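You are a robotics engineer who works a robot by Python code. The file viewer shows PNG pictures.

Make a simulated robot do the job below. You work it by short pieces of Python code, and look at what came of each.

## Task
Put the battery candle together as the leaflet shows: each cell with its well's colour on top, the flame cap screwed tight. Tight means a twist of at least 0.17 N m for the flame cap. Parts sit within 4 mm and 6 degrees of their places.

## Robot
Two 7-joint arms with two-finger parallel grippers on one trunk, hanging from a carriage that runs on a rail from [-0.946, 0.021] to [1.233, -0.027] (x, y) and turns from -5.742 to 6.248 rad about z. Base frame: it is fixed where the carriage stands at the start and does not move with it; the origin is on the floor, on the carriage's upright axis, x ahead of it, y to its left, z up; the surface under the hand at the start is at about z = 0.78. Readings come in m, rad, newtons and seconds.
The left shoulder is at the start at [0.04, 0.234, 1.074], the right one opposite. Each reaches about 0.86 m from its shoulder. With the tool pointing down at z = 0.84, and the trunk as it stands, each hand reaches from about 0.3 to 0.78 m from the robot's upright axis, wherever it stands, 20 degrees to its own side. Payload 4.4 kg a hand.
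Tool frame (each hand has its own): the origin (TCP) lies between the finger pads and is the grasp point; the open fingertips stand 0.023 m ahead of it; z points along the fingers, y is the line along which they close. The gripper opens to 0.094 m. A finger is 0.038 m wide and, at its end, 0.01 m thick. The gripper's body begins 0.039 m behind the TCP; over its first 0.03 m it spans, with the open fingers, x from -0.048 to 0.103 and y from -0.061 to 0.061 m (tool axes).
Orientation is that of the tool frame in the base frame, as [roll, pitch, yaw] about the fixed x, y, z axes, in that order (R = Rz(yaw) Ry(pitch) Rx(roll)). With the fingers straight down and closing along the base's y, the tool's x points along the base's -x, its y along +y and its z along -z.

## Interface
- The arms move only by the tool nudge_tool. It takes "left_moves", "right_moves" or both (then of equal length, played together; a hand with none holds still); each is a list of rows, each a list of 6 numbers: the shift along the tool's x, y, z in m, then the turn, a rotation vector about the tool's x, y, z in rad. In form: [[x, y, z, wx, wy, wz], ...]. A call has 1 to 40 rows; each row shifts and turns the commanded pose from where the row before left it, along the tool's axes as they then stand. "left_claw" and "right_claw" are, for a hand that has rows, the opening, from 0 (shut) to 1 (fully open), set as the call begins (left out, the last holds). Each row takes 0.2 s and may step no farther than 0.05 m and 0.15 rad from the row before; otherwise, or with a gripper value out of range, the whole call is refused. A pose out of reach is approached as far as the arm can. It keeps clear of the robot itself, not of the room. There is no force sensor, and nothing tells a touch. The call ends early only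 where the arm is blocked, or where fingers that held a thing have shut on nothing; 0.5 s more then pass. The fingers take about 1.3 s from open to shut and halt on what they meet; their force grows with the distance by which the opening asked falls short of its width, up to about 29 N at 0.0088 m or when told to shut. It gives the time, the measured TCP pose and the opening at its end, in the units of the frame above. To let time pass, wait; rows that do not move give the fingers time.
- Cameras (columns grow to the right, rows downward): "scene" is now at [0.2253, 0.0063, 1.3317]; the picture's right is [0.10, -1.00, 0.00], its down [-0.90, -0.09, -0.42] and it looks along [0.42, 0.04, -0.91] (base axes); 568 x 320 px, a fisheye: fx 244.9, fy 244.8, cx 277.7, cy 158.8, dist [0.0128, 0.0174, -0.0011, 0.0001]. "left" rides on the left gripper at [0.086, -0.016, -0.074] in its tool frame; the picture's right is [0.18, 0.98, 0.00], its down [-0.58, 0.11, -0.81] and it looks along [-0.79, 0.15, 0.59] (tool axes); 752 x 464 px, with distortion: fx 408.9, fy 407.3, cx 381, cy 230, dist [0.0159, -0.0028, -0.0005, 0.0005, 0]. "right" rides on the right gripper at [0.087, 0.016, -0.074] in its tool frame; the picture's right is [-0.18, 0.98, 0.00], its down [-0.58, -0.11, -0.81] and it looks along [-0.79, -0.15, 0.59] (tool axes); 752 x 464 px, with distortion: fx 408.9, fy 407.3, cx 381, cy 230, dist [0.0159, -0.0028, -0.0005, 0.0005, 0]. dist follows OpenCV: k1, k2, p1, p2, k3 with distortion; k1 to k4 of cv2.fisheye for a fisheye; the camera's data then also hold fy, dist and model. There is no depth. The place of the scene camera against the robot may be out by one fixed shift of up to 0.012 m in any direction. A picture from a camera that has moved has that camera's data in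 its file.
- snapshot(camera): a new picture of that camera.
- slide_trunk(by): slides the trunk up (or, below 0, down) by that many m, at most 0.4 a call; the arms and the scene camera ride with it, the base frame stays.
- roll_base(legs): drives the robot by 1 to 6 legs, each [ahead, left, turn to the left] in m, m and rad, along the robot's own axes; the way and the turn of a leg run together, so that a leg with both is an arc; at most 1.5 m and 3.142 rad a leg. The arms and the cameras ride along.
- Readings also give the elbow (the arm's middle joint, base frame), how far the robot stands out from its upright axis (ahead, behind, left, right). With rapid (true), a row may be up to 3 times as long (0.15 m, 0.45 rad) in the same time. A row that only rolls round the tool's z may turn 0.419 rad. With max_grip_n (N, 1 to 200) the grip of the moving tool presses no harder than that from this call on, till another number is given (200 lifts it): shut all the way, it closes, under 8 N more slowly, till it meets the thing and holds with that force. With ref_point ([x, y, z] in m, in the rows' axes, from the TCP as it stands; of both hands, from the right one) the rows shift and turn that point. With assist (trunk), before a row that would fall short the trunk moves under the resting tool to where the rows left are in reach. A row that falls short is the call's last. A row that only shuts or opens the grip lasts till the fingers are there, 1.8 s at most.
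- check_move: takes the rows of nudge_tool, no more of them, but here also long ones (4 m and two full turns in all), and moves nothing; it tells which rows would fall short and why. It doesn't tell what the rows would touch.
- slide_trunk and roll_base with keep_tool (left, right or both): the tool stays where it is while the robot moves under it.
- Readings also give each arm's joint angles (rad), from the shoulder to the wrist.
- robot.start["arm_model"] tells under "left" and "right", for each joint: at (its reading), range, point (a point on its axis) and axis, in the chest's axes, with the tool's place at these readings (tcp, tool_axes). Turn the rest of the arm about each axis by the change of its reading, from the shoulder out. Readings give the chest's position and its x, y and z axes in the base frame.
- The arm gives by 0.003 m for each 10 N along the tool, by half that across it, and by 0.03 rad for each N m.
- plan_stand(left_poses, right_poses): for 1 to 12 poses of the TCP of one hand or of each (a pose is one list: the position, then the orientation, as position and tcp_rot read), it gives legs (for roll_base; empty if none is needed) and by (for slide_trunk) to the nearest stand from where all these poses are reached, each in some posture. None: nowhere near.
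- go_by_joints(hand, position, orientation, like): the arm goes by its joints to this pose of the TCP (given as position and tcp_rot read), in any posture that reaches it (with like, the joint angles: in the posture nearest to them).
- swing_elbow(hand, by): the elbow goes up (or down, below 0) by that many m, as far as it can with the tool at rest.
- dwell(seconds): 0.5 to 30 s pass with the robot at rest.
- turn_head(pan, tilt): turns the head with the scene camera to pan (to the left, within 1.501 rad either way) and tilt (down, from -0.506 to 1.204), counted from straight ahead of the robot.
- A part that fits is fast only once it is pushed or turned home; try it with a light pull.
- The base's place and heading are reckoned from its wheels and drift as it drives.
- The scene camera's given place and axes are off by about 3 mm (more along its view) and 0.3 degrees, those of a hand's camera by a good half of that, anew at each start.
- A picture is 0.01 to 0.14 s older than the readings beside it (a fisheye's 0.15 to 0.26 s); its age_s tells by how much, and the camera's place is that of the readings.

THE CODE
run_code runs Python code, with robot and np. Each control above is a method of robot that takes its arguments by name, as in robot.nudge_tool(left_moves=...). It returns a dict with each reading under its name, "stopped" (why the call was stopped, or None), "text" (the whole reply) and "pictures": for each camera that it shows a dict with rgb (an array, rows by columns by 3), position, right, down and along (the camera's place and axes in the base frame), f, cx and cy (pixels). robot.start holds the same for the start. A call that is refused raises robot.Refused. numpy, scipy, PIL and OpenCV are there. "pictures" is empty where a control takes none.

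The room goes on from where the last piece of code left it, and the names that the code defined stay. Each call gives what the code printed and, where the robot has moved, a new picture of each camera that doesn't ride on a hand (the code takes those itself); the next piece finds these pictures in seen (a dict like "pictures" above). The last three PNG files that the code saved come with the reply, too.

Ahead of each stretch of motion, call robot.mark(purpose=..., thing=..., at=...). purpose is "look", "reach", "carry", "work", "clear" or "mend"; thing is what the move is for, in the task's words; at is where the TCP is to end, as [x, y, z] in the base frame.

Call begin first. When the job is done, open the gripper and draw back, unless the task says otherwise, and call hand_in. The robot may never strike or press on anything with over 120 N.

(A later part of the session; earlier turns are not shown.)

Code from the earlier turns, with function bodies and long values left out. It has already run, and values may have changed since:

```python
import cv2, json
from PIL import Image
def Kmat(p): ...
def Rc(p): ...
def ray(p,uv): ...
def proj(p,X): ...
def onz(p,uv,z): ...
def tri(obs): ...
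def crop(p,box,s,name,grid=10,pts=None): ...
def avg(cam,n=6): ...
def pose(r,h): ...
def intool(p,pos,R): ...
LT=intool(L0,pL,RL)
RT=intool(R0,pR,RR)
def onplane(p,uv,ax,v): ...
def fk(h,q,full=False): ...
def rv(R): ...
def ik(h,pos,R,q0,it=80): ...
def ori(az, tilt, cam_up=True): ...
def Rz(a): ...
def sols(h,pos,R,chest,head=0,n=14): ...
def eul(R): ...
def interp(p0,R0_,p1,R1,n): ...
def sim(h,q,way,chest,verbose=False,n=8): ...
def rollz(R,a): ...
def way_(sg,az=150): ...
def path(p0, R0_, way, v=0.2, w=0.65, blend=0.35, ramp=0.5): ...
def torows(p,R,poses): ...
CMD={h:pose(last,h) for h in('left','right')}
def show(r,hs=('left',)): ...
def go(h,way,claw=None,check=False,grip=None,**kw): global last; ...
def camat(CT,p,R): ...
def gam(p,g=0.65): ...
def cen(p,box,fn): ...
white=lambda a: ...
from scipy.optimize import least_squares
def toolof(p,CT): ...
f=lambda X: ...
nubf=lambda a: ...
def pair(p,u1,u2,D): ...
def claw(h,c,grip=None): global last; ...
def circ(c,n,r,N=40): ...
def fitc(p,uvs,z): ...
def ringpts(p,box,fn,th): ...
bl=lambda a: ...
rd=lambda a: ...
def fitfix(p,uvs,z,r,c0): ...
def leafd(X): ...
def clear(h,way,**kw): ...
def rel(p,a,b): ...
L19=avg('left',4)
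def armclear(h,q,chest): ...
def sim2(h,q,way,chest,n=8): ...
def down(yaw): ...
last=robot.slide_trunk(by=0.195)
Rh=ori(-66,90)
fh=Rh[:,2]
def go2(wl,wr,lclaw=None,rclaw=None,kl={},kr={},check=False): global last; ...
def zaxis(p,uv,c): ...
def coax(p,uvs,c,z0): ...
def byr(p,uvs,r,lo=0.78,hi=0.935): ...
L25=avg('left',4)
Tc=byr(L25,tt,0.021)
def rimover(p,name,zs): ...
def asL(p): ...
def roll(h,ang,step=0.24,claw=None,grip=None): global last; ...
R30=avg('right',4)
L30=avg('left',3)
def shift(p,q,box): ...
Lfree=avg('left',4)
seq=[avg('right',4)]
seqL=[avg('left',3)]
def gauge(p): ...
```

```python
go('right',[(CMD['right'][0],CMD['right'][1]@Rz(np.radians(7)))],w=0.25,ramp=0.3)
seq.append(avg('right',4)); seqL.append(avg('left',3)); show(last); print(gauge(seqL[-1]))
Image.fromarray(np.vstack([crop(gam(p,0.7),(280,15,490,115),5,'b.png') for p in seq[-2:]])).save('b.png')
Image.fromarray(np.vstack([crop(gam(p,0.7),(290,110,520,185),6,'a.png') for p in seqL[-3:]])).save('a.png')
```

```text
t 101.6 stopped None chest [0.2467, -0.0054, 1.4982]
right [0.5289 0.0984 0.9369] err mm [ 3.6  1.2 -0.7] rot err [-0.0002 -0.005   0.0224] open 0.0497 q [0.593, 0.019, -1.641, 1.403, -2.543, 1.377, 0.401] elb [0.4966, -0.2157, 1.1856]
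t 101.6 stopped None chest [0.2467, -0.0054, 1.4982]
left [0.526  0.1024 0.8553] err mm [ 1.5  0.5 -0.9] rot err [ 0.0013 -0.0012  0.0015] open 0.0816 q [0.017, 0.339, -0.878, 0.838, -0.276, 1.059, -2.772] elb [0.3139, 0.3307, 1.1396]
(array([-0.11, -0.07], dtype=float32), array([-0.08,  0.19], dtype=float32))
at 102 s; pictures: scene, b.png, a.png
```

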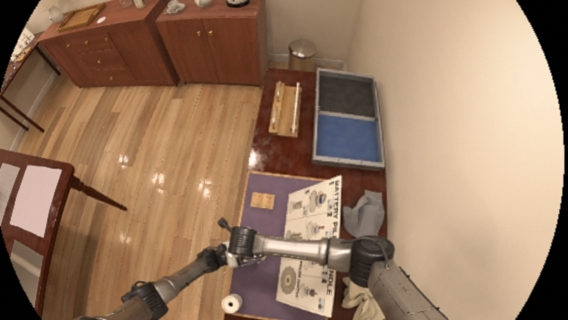

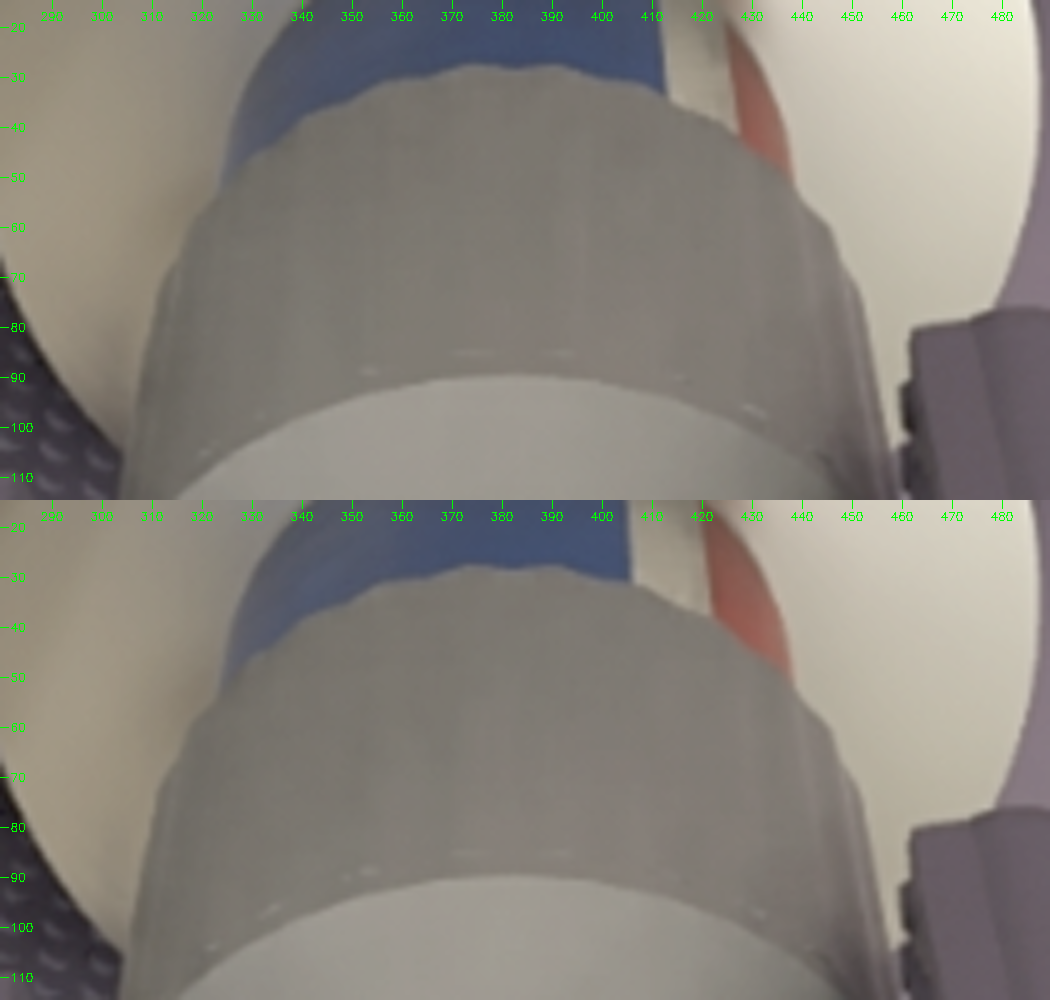

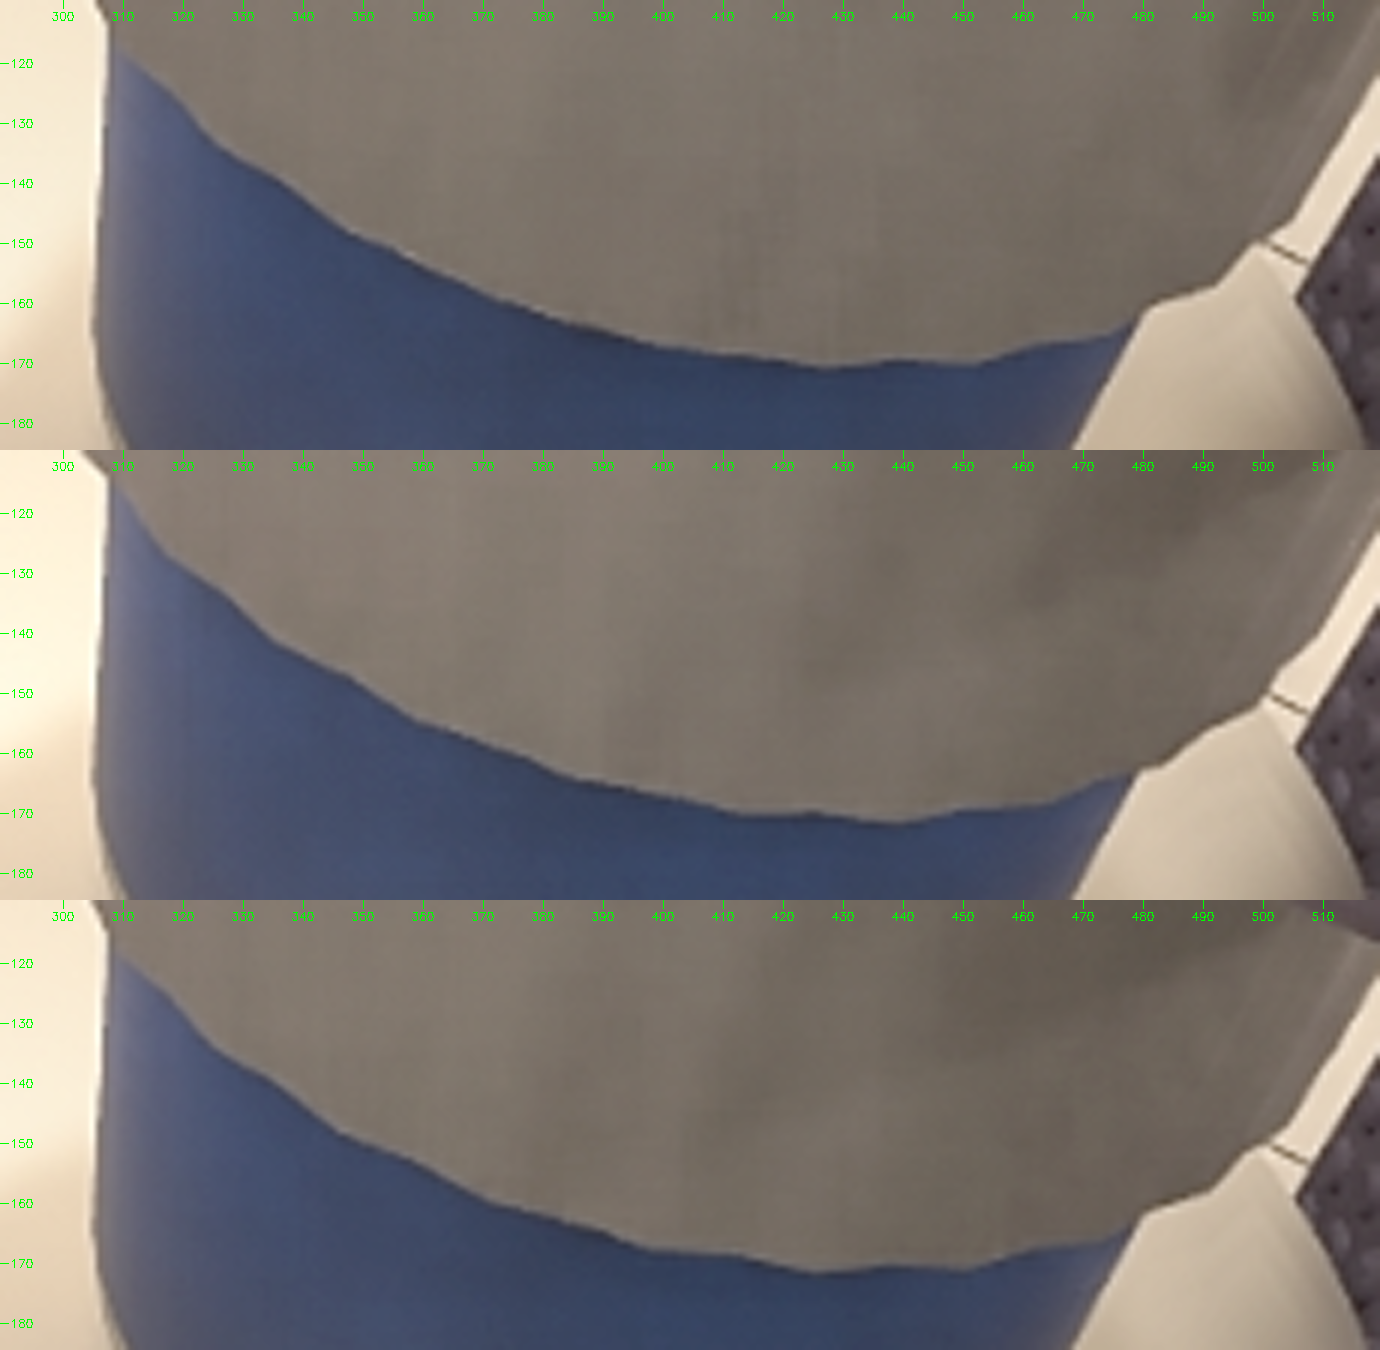

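```python
robot.mark(purpose='clear',thing='flame cap',at=(CMD['right'][0]+[0.1,-0.05,0.25]).tolist())
claw('right',0.72)
seq.append(avg('right',4)); seqL.append(avg('left',3)); show(last); print(gauge(seqL[-1]))
print('camera spring-back',rv(toolof(seq[-1],RT)[1]@toolof(seq[-2],RT)[1].T))
for box in[(10,60,200,230),(600,20,750,200)]:
    try: print(shift(seq[-2],seq[-1],box))
    except Exception as e: print('no fit')
Image.fromarray(np.vstack([p['rgb'][:300] for p in seq[-2:]])).save('b.png')
Image.fromarray(np.vstack([crop(gam(p,0.7),(290,110,520,185),6,'a.png') for p in seqL[-2:]])).save('a.png')
print('sleeve',fitc(L19,[(745.5,425),(736,398),(712,390),(690,392)],0.875))
crop(L19,(640,355,752,464),8,'c.png')
```

```text
t 102.3 stopped None chest [0.2467, -0.0054, 1.4983]
right [0.5286 0.0985 0.9369] err mm [ 3.3  1.3 -0.7] rot err [ 0.0006 -0.001   0.0034] open 0.068 q [0.588, 0.019, -1.635, 1.403, -2.546, 1.379, 0.419] elb [0.4919, -0.2126, 1.186]
t 102.3 stopped None chest [0.2467, -0.0054, 1.4983]
left [0.526  0.1024 0.8553] err mm [ 1.5  0.5 -0.9] rot err [ 0.0021 -0.0019  0.0035] open 0.0816 q [0.017, 0.339, -0.878, 0.836, -0.276, 1.059, -2.772] elb [0.3139, 0.3307, 1.1396]
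(array([-0.1 , -0.06], dtype=float32), array([-0.14,  0.15], dtype=float32))
camera spring-back [ 0.002   0.0011 -0.0197]
[10.9   5.78]
no fit
sleeve (array([0.3188, 0.14  , 0.875 ]), np.float64(0.022965393015583892), np.float64(0.0007976148377320628))
at 102 s; pictures: scene, b.png, a.png, c.png
```

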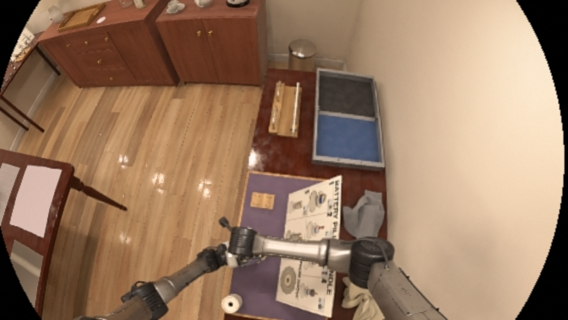

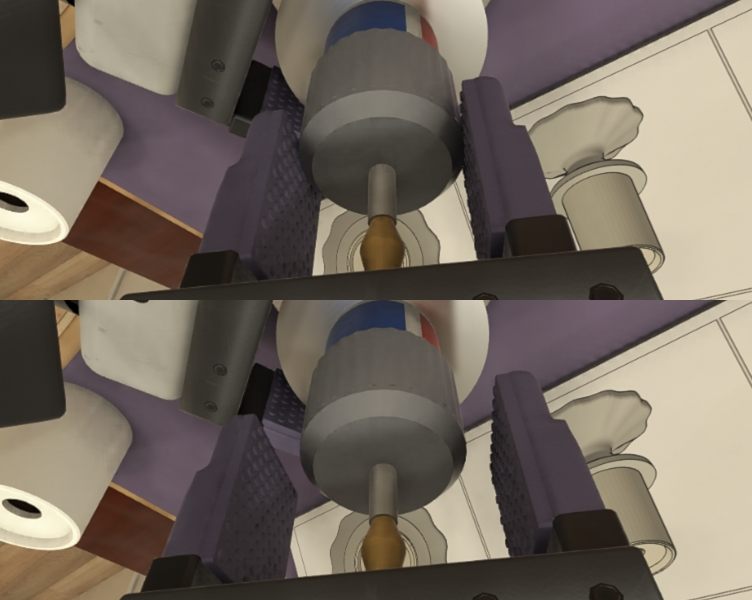

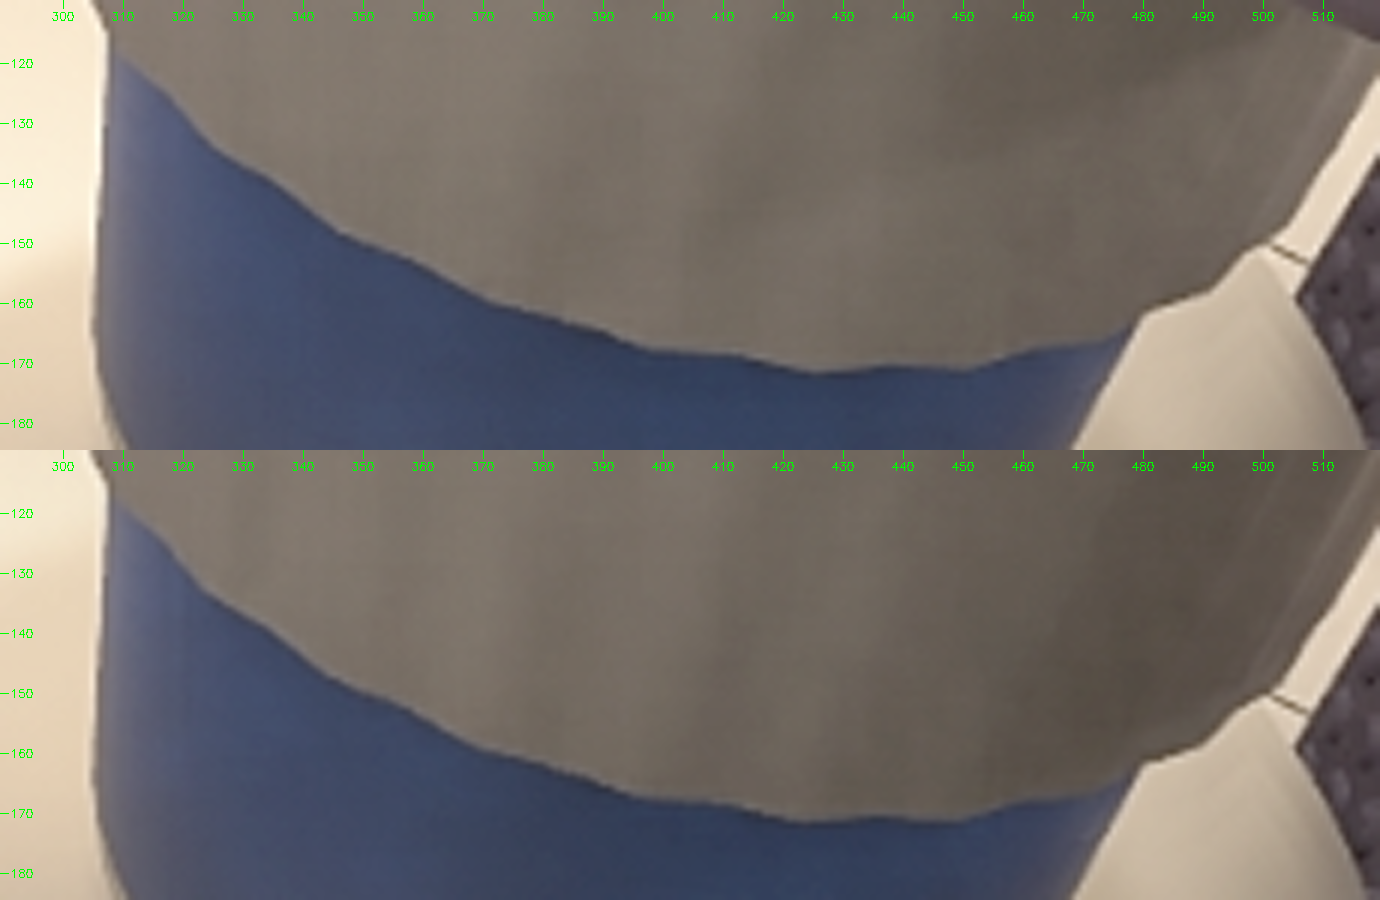

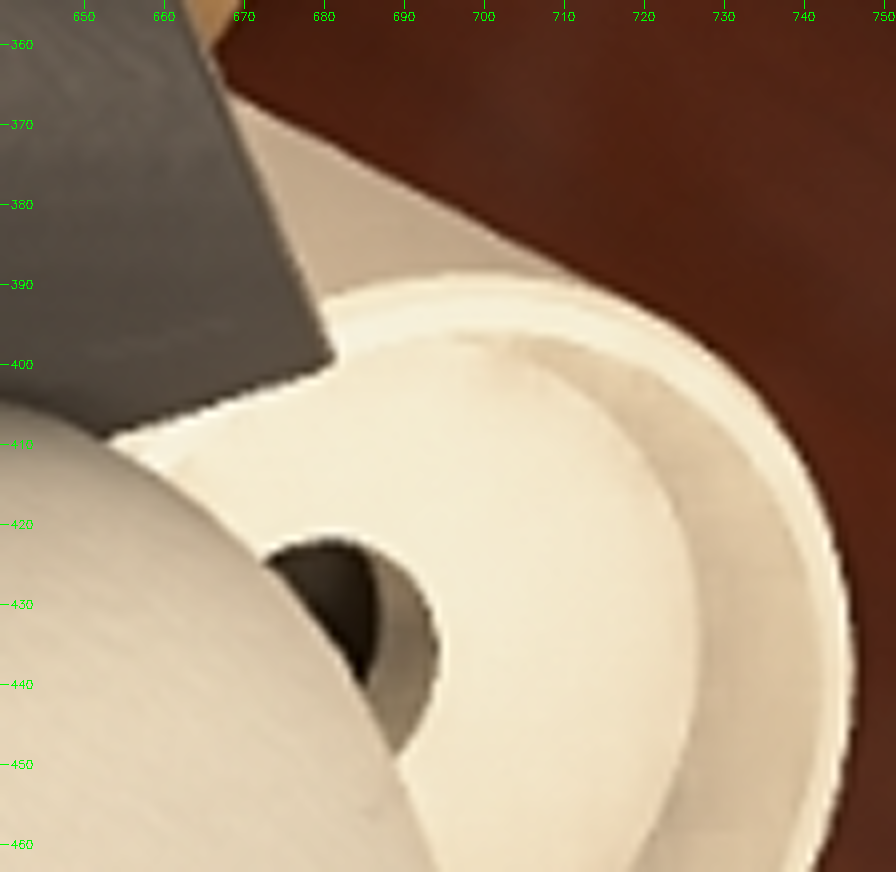

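```python
def edge(p):
    a=p['rgb'].astype(float); xs=np.arange(316,474); ys=[]
    for x in xs:
        col=a[115:180,x,0]; g=-np.gradient(cv2.GaussianBlur(col[:,None],(0,0),0.8)[:,0]); k=g.argmax(); lo,hi=max(k-2,0),min(k+3,len(g)); w=np.clip(g[lo:hi],0,None)
        ys.append(115+(w*np.arange(lo,hi)).sum()/w.sum())
    return np.c_[xs,ys]
def phase(p,N=None):
    uv=edge(p); z=least_squares(lambda z:(np.linalg.norm(onz(L25,uv,z[0])[:,:2]-Tc[0][:2],axis=1)-0.0253)*1000,[0.888]).x[0]
    X=onz(L25,uv,z)[:,:2]-Tc[0][:2]; th=np.arctan2(X[:,1],X[:,0])-2.0; r=np.linalg.norm(X,axis=1); best=[]
    for n in([N] if N else range(20,40)):
        A=np.c_[np.ones_like(th),th,th**2,np.cos(n*th),np.sin(n*th)]; s=np.linalg.lstsq(A,r,rcond=None)[0]; best.append((np.hypot(s[3],s[4]),n,np.degrees(np.arctan2(s[4],s[3])/n)))
    return round(z*1000,3),max(best)
for p in seqL[1:]: print(phase(p))
print([p['age_s'] for p in seqL])
```

```text
(np.float64(887.802), (np.float64(9.931208760938252e-05), 30, np.float64(5.867429390874475)))
(np.float64(887.681), (np.float64(0.00013596275854204672), 30, np.float64(-0.29261663162461)))
(np.float64(887.649), (np.float64(0.00015345179460479486), 30, np.float64(5.345117872582429)))
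(np.float64(887.618), (np.float64(0.00014844824288182118), 30, np.float64(4.34619460591341)))
[0.092, 0.07, 0.068, 0.066, 0.082]
at 102 s; pictures: none, as the robot has not moved
```

```python
robot.mark(purpose='work',thing='flame cap, screwed tight',at=CMD['right'][0].tolist())
claw('right',0,9)
seqL.append(avg('left',4)); print(phase(seqL[-1],30))
go('right',[(CMD['right'][0],CMD['right'][1]@Rz(np.radians(18)))],w=0.3,ramp=0.3)
seq.append(avg('right',4)); seqL.append(avg('left',4)); print(phase(seqL[-1],30))
Image.fromarray(np.vstack([crop(gam(p,0.7),(280,15,490,115),5,'b.png') for p in seq[-2:]])).save('b.png')
Image.fromarray(np.vstack([crop(gam(p,0.7),(290,110,520,185),6,'a.png') for p in seqL[-2:]])).save('a.png')
```

```text
t 104.3 stopped None chest [0.2467, -0.0054, 1.4983]
right [0.5266 0.0979 0.9368] err mm [ 1.3  0.7 -0.8] rot err [ 0.0015 -0.0037  0.0034] open 0.0498 q [0.588, 0.021, -1.637, 1.405, -2.548, 1.379, 0.421] elb [0.4916, -0.2159, 1.187]
(np.float64(887.613), (np.float64(0.00015277569335077752), 30, np.float64(4.397790891873935)))
t 106.0 stopped None chest [0.2467, -0.0054, 1.4983]
right [0.5267 0.098  0.9368] err mm [ 1.4  0.8 -0.8] rot err [-0.0018 -0.0018  0.0096] open 0.0506 q [0.534, 0.019, -1.562, 1.403, -2.602, 1.415, 0.672] elb [0.4775, -0.2142, 1.1754]
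(np.float64(887.622), (np.float64(0.0001529595488526947), 30, np.float64(4.136398857226906)))
at 106 s; pictures: scene, b.png, a.png
```

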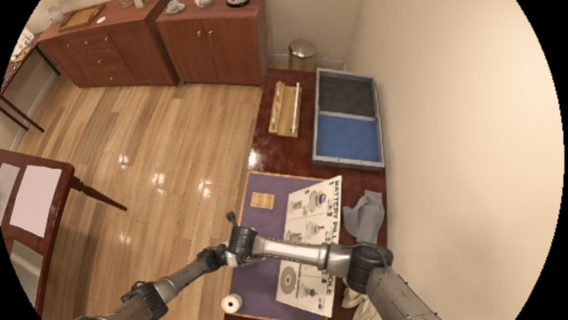

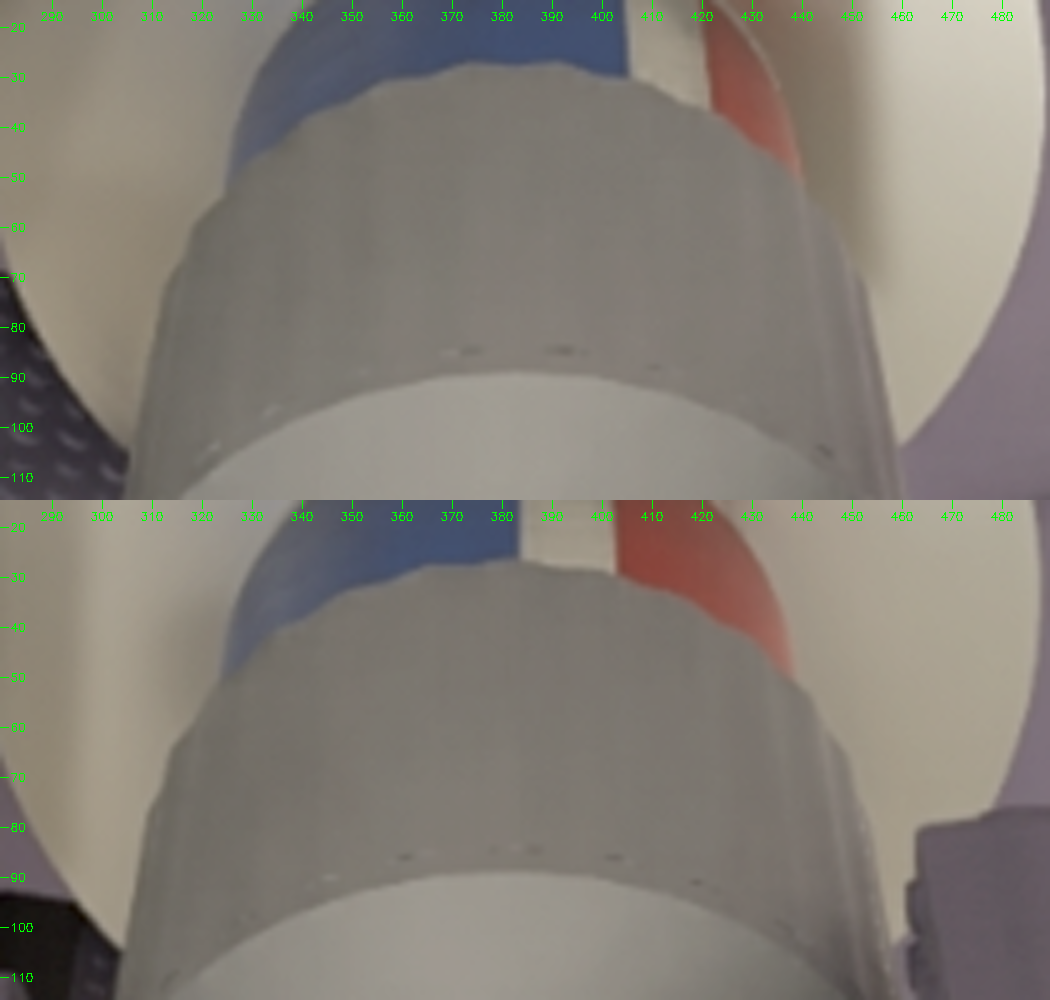

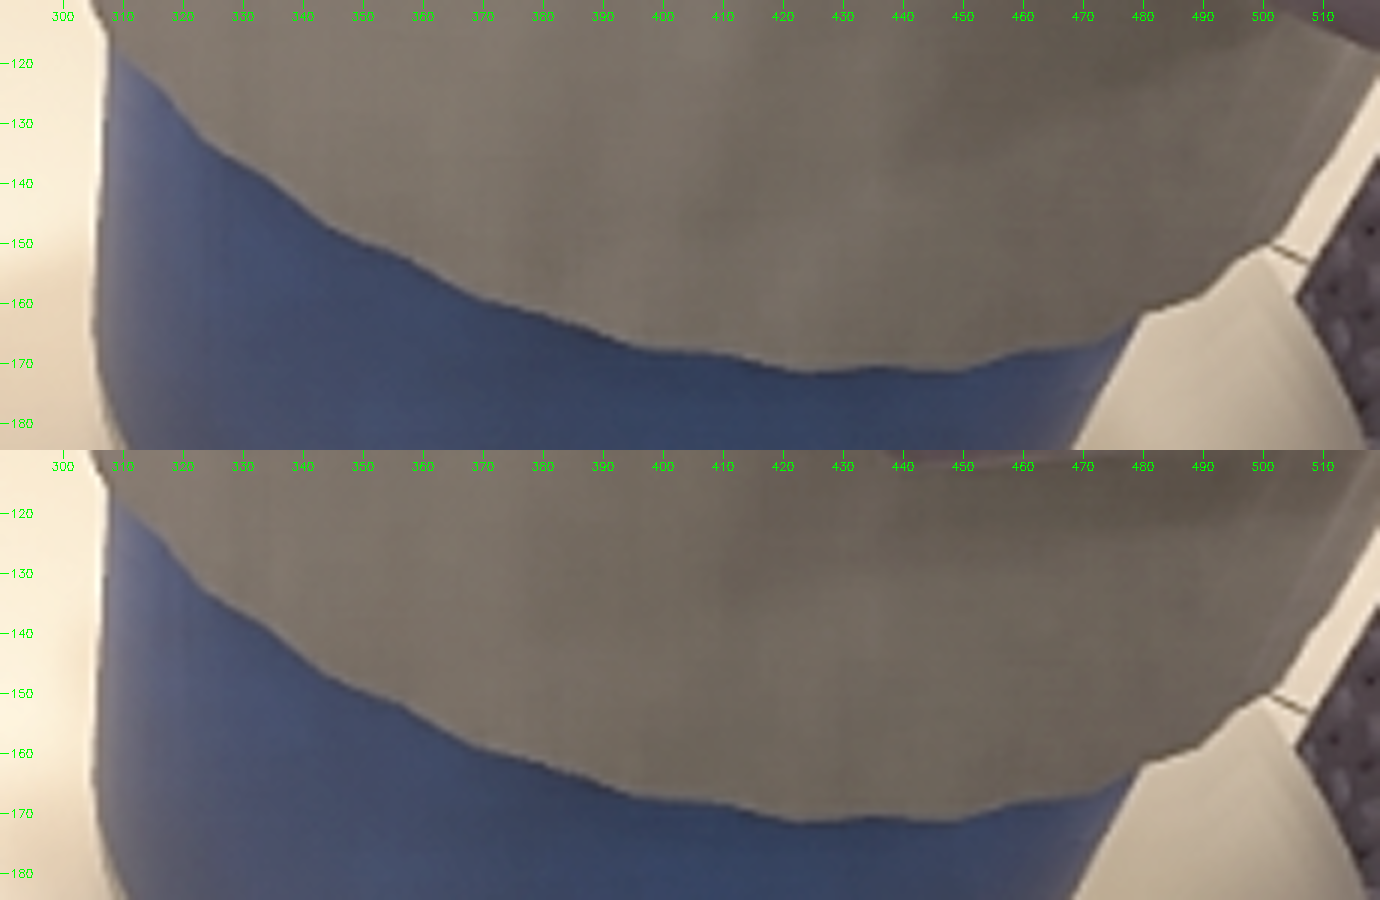

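```python
go('right',[(CMD['right'][0],CMD['right'][1]@Rz(np.radians(18)))],claw=0,grip=14,w=0.3,ramp=0.3)
seq.append(avg('right',4)); seqL.append(avg('left',4)); print(phase(seqL[-1],30),gauge(seqL[-1]))
Image.fromarray(seq[-1]['rgb']).save('b.png')
print(fitc(L19,[(746,438),(736,405.5),(712,390),(698,388.3),(680,391.5),(742,463)],0.874))
crop(seq[-3],(0,70,160,260),6,'a.png')
```

```text
t 107.8 stopped None chest [0.2468, -0.0054, 1.4986]
right [0.5265 0.0979 0.9368] err mm [ 1.2  0.7 -0.8] rot err [ 0.0028 -0.0042  0.0088] open 0.0504 q [0.553, 0.021, -1.588, 1.405, -2.585, 1.4, 1.007] elb [0.4805, -0.2145, 1.1784]
(np.float64(887.609), (np.float64(0.00015318791307979528), 30, np.float64(3.9352168056124057))) (array([-0.34, -0.39], dtype=float32), array([-0.41,  0.18], dtype=float32))
(array([0.3192, 0.1492, 0.874 ]), np.float64(0.030433676006263326), np.float64(0.00031621523053375))
at 108 s; pictures: scene, b.png, a.png
```

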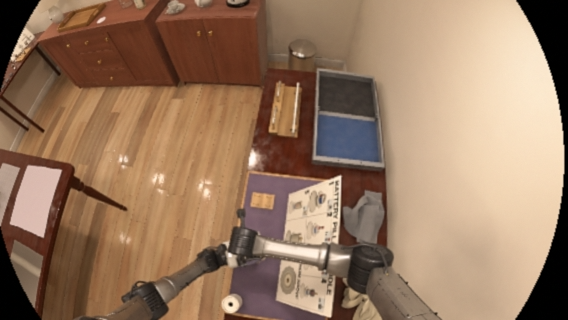

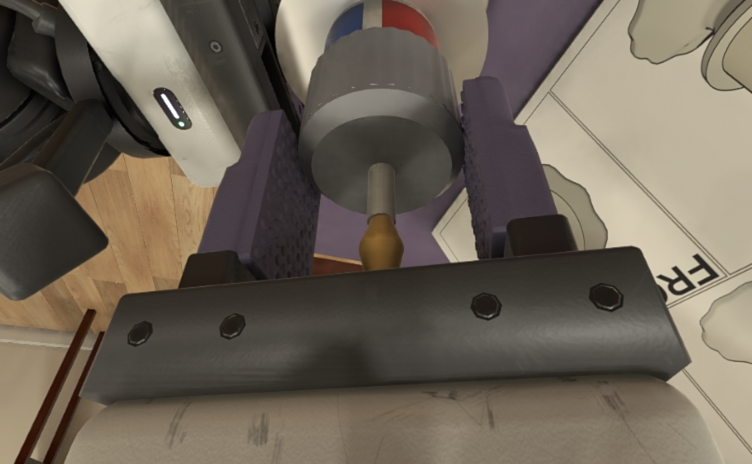

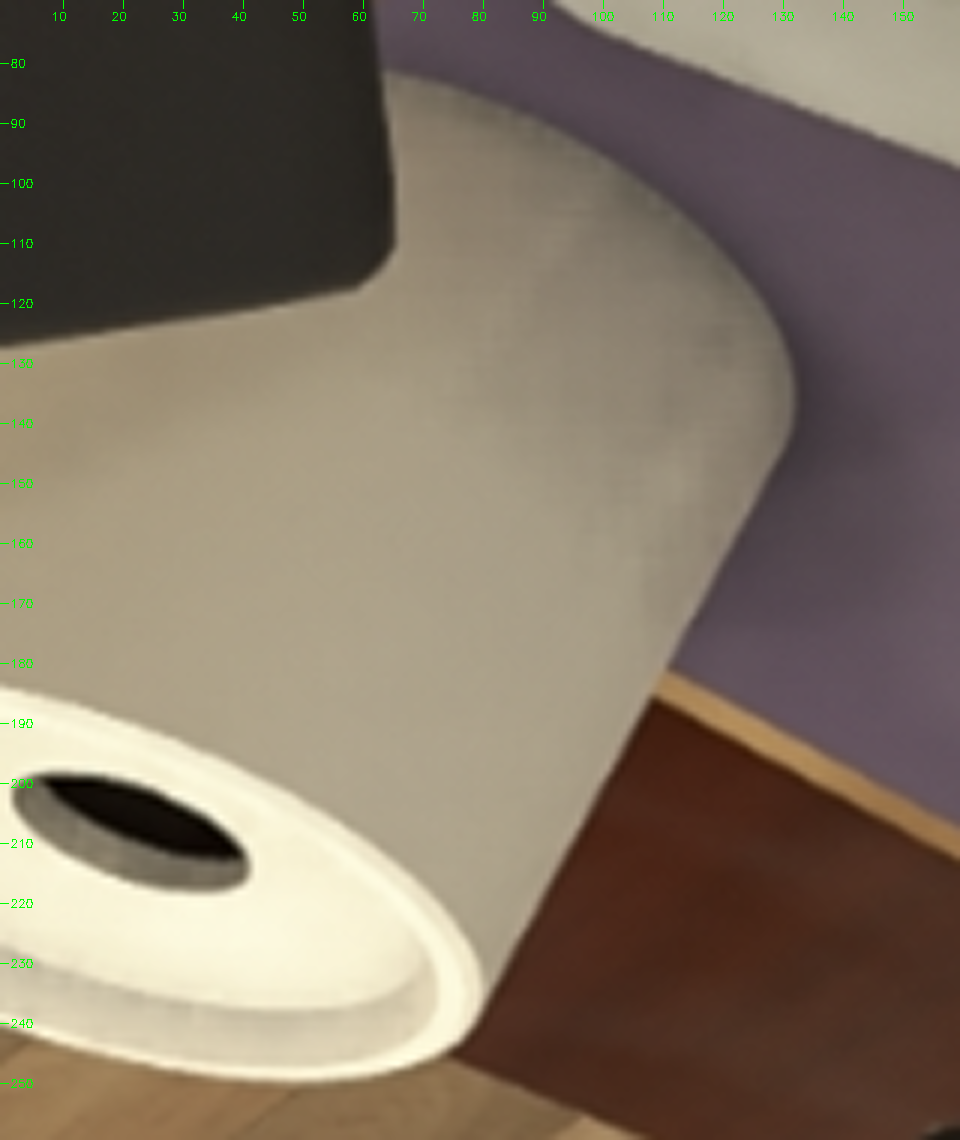

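```python
Lhold=seqL[-1]; pHold=CMD['left'][0].copy(); rHold=pose(last,'left')[0]
plH=[(231,175),(522.3,210),(278,263),(484,281.5),(309,89),(248,124),(506,160)]
tl=toolof(L25,LT); cH=byr(L25,plH,0.041); plateT=tl[1].T@(cH[0]-tl[0]); print(cH,plateT,tl[1].T@(Tc[0]-tl[0]))
Sv=np.array([0.318,0.150,0.857]); lat=-Rh[:,1]
wl=[(pHold-0.075*fh,Rh),(Sv-0.08*fh+0.125*lat+[0,0,0.01],Rh),(Sv-0.085*fh+0.02*lat+[0,0,0.008],Rh),(Sv-0.04*fh+[0,0,0.003],Rh)]
pr,Rr_=CMD['right']; wr=[(pr+[0,0,0.09],Rr_),((0.69,0.15,1.09),Rr_)]
fingers=np.array([[0,y,z] for y in(-.064,-.047,.047,.064) for z in np.linspace(-0.11,0.023,12)])
ps=path(*CMD['left'],wl,v=0.12,blend=0.25)
print('sleeve',min(np.linalg.norm((p+fingers@R.T-Sv)[:,:2],axis=1).min() for p,R in ps)-0.0305,'plate',min(np.linalg.norm((p+fingers@R.T-pHold-0.008*fh)[:,:2],axis=1).min() for p,R in ps)-0.041)
go2(wl,wr,kl=dict(v=0.12,blend=0.25),kr=dict(v=0.12,blend=0.25),check=True)
go('left',wl+[(Sv-0.005*fh,Rh)],check=True)
print(sim('left',np.array(last['left_joint angles']),wl+[(Sv,Rh),(Sv+[0,0,0.2],Rh),(pHold+[0,0,0.2],Rh),(pHold+[0,0,0.07],Rh)],np.array(last['chest position']),True))
```

```text
(array([0.5286, 0.096 , 0.86  ]), np.float64(0.041000000000044536), np.float64(0.0003260294145023268)) [0.0038 0.0002 0.0076] [0.0416 0.0003 0.0073]
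sleeve 0.019367154423244888 plate 0.00603584383411853
[18, 14]
every row is in reach
13 every row is in reach
[0.494  0.1704 0.8562] [-0.18  0.17 -0.05  0.85 -1.08  1.38 -2.49] 0.51 0.0 [0.25 0.29 1.13]
[0.3997 0.2739 0.867 ] [-0.35  0.29  0.06  0.86 -1.03  1.58 -2.55] 0.43 0.0 [0.2  0.34 1.15]
[0.3017 0.2358 0.865 ] [-0.52  0.21  0.11  0.93 -1.08  1.6  -2.67] 0.34 0.0 [0.13 0.31 1.17]
[0.3017 0.1865 0.86  ] [-0.53  0.13  0.11  0.97 -1.15  1.54 -2.67] 0.33 0.0 [0.13 0.28 1.16]
[0.318 0.15  0.857] [-0.51  0.08  0.08  0.99 -1.18  1.48 -2.66] 0.34 0.0 [0.13 0.26 1.16]
[0.318 0.15  1.057] [-0.97  0.13  0.1   1.94 -1.18  1.27 -2.19] 0.18 0.0 [-0.    0.28  1.26]
[0.5245 0.1019 1.0562] [-0.45  0.26 -0.18  1.84 -1.25  0.93 -1.85] 0.66 0.0 [0.16 0.32 1.16]
[0.5245 0.1019 0.9262] [-0.3   0.15 -0.16  1.29 -1.12  1.12 -2.24] 0.55 0.0 [0.21 0.28 1.13]
(np.float64(0.18), np.float64(0.0))
at 108 s; pictures: scene
```

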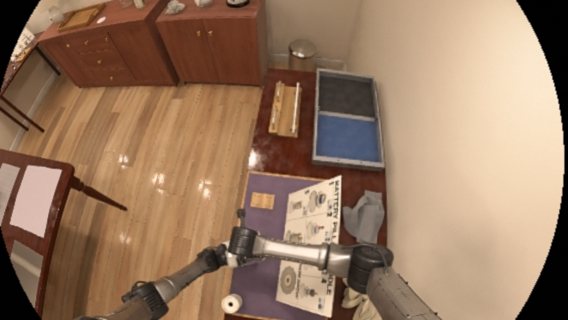

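```python
robot.mark(purpose='clear',thing='flame cap and candlestick plate',at=[0.69,0.15,1.09])
last=robot.nudge_tool(left_moves=[[0]*6],right_moves=[[0]*6],left_claw=1.0,right_claw=0.85); show(last,('left','right'))
if last['left_opening']>0.09 and last['right_opening']>0.06:
    robot.mark(purpose='reach',thing='candle sleeve',at=(Sv-0.005*fh).tolist())
    go2(wl,wr,kl=dict(v=0.12,blend=0.25),kr=dict(v=0.1,blend=0.25))
L31=avg('left',4);R31=avg('right',5)
crop(L31,(240,0,560,290),4,'a.png');Image.fromarray(R31['rgb']).save('b.png')
```

```text
t 108.5 stopped None chest [0.2467, -0.0054, 1.4986]
left [0.5265 0.1025 0.8554] err mm [ 2.   0.6 -0.8] rot err [ 0.0028 -0.0026  0.0005] open 0.0939 q [0.019, 0.337, -0.878, 0.834, -0.276, 1.061, -2.772] elb [0.315, 0.3284, 1.1395]
right [0.5264 0.0979 0.9368] err mm [ 1.1  0.7 -0.8] rot err [ 0.0019 -0.0024  0.0008] open 0.0802 q [0.553, 0.021, -1.588, 1.405, -2.583, 1.4, 1.014] elb [0.4805, -0.2145, 1.1784]
[18, 17]
t 112.6 stopped None chest [0.2466, -0.0054, 1.4987]
left [0.3034 0.1882 0.8587] err mm [ 1.7  1.7 -1.3] rot err [ 0.0016 -0.0023 -0.0015] open 0.0939 q [-0.428, 0.463, -0.668, 0.962, -0.379, 1.271, -2.962] elb [0.1679, 0.377, 1.1761]
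right [0.692  0.1507 1.0874] err mm [ 2.   0.7 -2.6] rot err [ 0.001  -0.0006 -0.0012] open 0.0802 q [0.878, -0.148, -1.363, 1.196, -2.32, 1.571, 0.798] elb [0.5675, -0.1509, 1.2698]
at 113 s; pictures: scene, a.png, b.png
```

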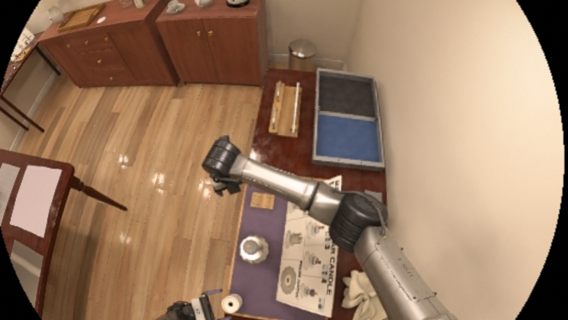

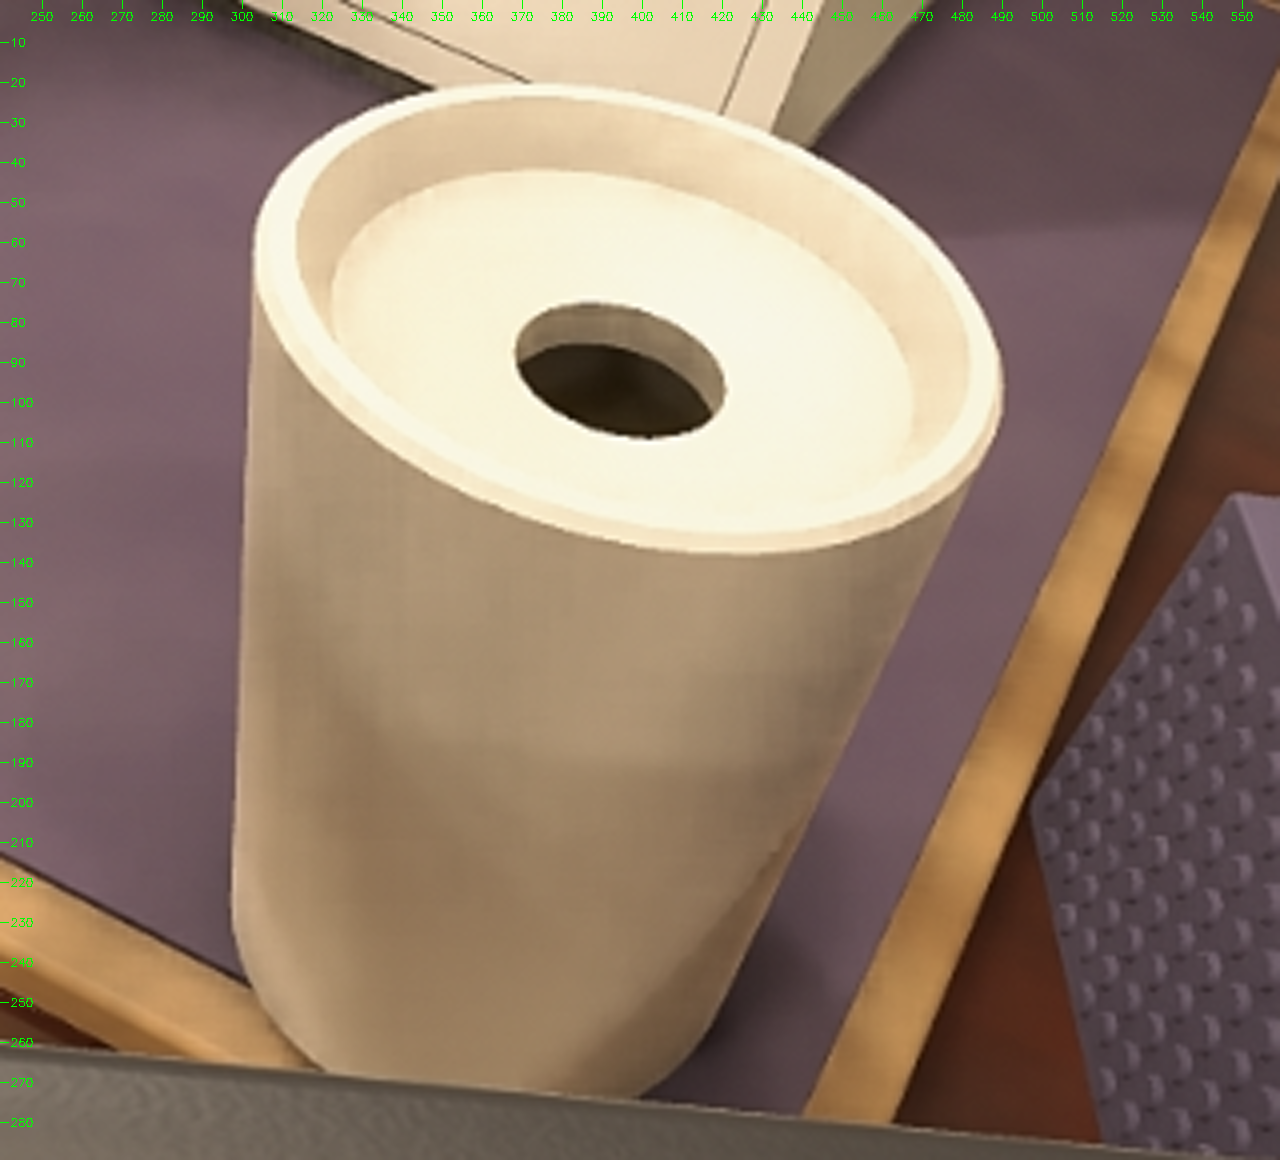

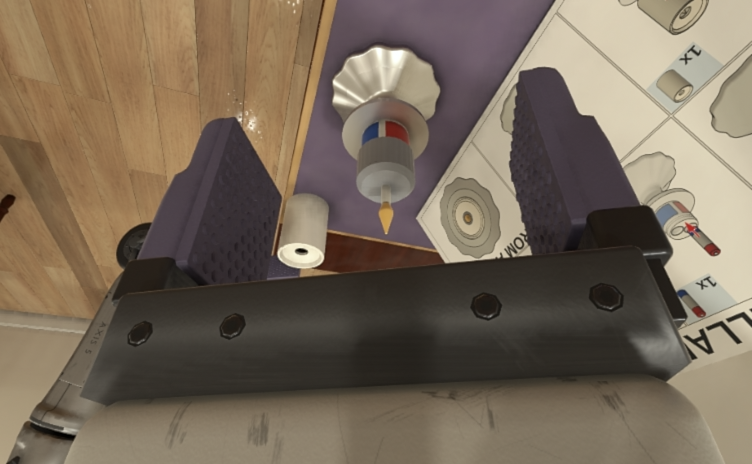

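```python
sv=[(303,65),(490,99),(425,137.7),(350,119.5),(470,126.5),(315,95)]
sb=[(297,228),(303,249),(320,267),(400,273.5),(414,262)]
tl=toolof(L31,LT)
for r_ in(0.03,0.0305,0.031):
    c=byr(L31,sv,r_); print(c,tl[1].T@(c[0]-tl[0]),coax(L31,sb,c[0],0.79)[:2])
c=byr(L31,sv,0.0305); o=c[0]-tl[0]; d=np.r_[o[:2],-0.003]-0.0076*fh; print(d)
pS2=CMD['left'][0]+d
wayF=[(pS2+[0,0,0.12],Rh),((pS2+pHold)/2+[0,0,0.215],Rh),(pHold+[0,0,0.215],Rh),(pHold+[0,0,0.145],Rh)]
ck=go('left',[(pS2,Rh)]+wayF+[(pHold+[0,0,0.066],Rh)],check=True)
if 'every row' in ck['text']:
    go('left',[(pS2,Rh)],v=0.05)
    L32=avg('left',3)
    claw('left',0,14)
    L33=avg('left',4); crop(L33,(240,50,540,290),4,'a.png'); crop(L32,(240,50,540,290),4,'b.png')
```

```text
(array([0.3169, 0.1475, 0.8728]), np.float64(0.029999999999902997), np.float64(0.0004071643103663765)) [0.0132 0.0033 0.0428] (array([0.3168, 0.1474, 0.79  ]), np.float64(0.03028629907468621))
(array([0.3174, 0.1455, 0.8716]), np.float64(0.030499999999900704), np.float64(0.0004139503822038794)) [0.012  0.0037 0.0448] (array([0.3173, 0.1455, 0.7874]), np.float64(0.030791070739723488))
(array([0.3179, 0.1436, 0.8704]), np.float64(0.03099999999989989), np.float64(0.0004207364540404941)) [0.0108 0.004  0.0467] (array([0.3178, 0.1436, 0.7848]), np.float64(0.031295842375395184))
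[ 0.0118 -0.0355 -0.003 ]
17 every row is in reach
t 114.4 stopped None chest [0.2466, -0.0055, 1.4987]
left [0.3156 0.1504 0.8586] err mm [ 2.1 -0.7  1.6] rot err [ 0.0015 -0.001   0.0015] open 0.0939 q [-0.414, 0.419, -0.679, 0.993, -0.4, 1.199, -2.951] elb [0.1651, 0.3609, 1.1682]
t 116.5 stopped None chest [0.2466, -0.0054, 1.4987]
left [0.3156 0.1509 0.8586] err mm [ 2.1 -0.2  1.6] rot err [ 0.0016 -0.0009  0.0005] open 0.0588 q [-0.414, 0.419, -0.679, 0.991, -0.401, 1.199, -2.95] elb [0.1679, 0.3652, 1.1677]
at 117 s; pictures: scene, a.png, b.png
```

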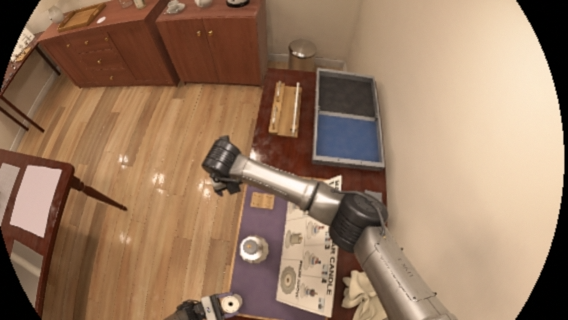

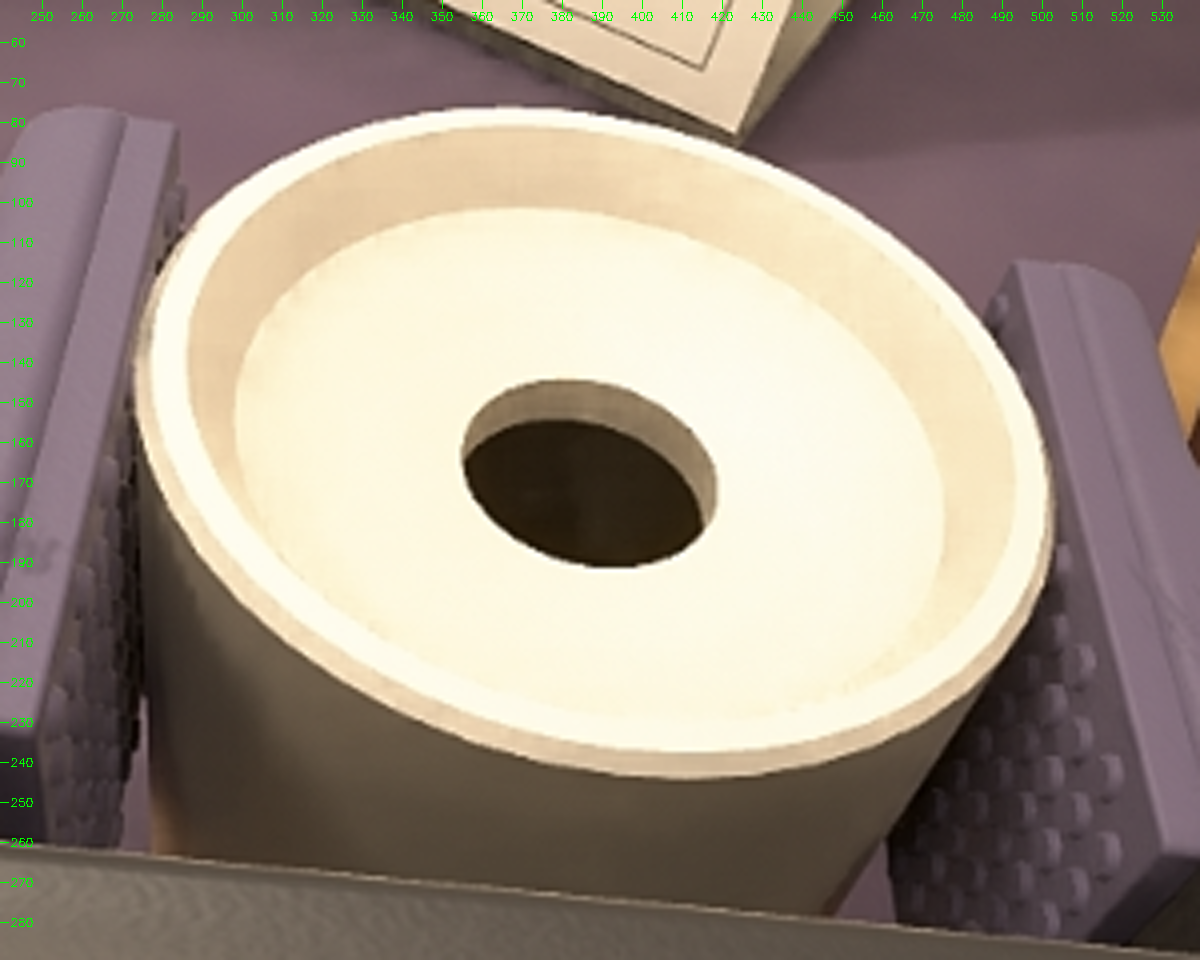

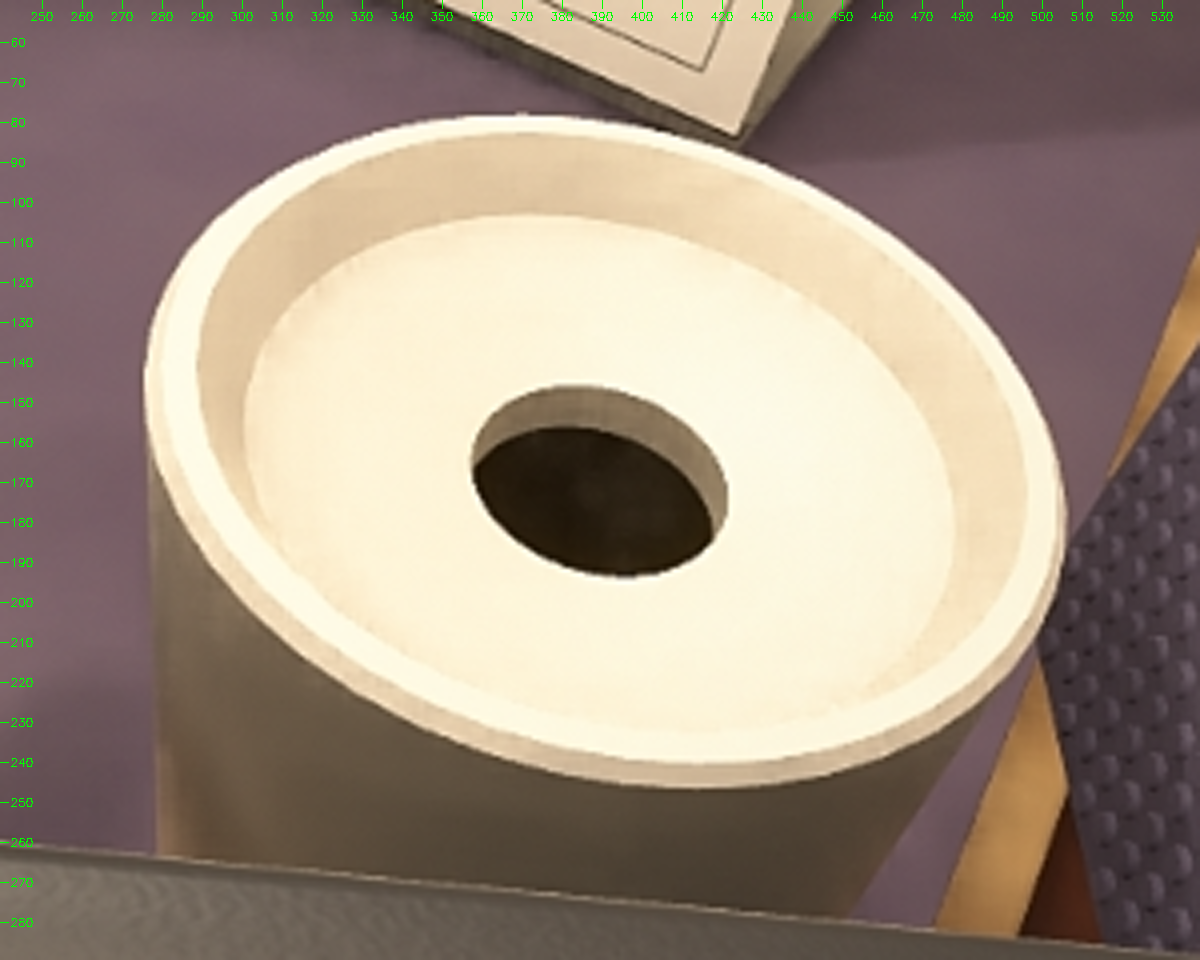

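```python
sv2=[(273.2,143),(503.2,180),(412,244),(320,214.5),(470,229),(285,183)]
tl=toolof(L33,LT); c=byr(L33,sv2,0.0298); slT=tl[1].T@(c[0]-tl[0]); print(c,slT)
below=0.081-slT[0]; print('bottom below TCP',below)
pT=pHold+(0.0075-slT[2])*fh; pT[2]=pHold[2]+plateT[0]+below; print(pT)
p0=CMD['left'][0]; zH=pT[2]+0.135
wayF=[(np.r_[p0[:2],0.97],Rh),(np.r_[(p0[:2]*0.6+pT[:2]*0.4),zH+0.005],Rh),(np.r_[pT[:2],zH+0.008],Rh),(pT+[0,0,0.074],Rh)]
ps=path(*CMD['left'],wayF,v=0.11,blend=0.22)
print([(round(float(np.linalg.norm((p-pT)[:2])),3),round(float(p[2]-pT[2]),3)) for p,R in ps])
ok=all(not(0.008<np.linalg.norm((p-pT)[:2])<0.06 and p[2]-pT[2]<0.122) for p,R in ps)
if ok:
    robot.mark(purpose='carry',thing='candle sleeve',at=pT.tolist())
    go('left',wayF,v=0.11,blend=0.22)
    L34=avg('left',4);R34=avg('right',5)
    crop(L34,(240,50,540,290),4,'a.png'); crop(R34,(320,70,450,270),6,'b.png'); crop(R31,(320,70,450,270),6,'c.png')
```

```text
(array([0.3178, 0.1472, 0.8748]), np.float64(0.02979999999990179), np.float64(0.0002764976430850198)) [0.0153 0.0003 0.0055]
bottom below TCP 0.06571780786906346
[0.5253 0.1001 0.9257]
[(0.218, -0.064), (0.218, -0.052), (0.218, -0.03), (0.218, -0.009), (0.218, 0.013), (0.216, 0.034), (0.209, 0.052), (0.196, 0.069), (0.181, 0.085), (0.167, 0.1), (0.152, 0.116), (0.137, 0.13), (0.119, 0.139), (0.098, 0.141), (0.077, 0.141), (0.055, 0.142), (0.034, 0.142), (0.014, 0.141), (0.003, 0.131), (0.0, 0.113), (0.0, 0.091), (0.0, 0.078), (0.0, 0.074)]
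t 121.5 stopped None chest [0.2466, -0.0054, 1.4983]
left [0.526  0.0994 0.9998] err mm [ 0.7 -0.7  0.1] rot err [ 0.0006 -0.0005 -0.0005] open 0.0588 q [-0.23, 0.555, -0.66, 1.62, -0.565, 0.667, -2.395] elb [0.2341, 0.4075, 1.1762]
at 122 s; pictures: scene, a.png, b.png, c.png
```

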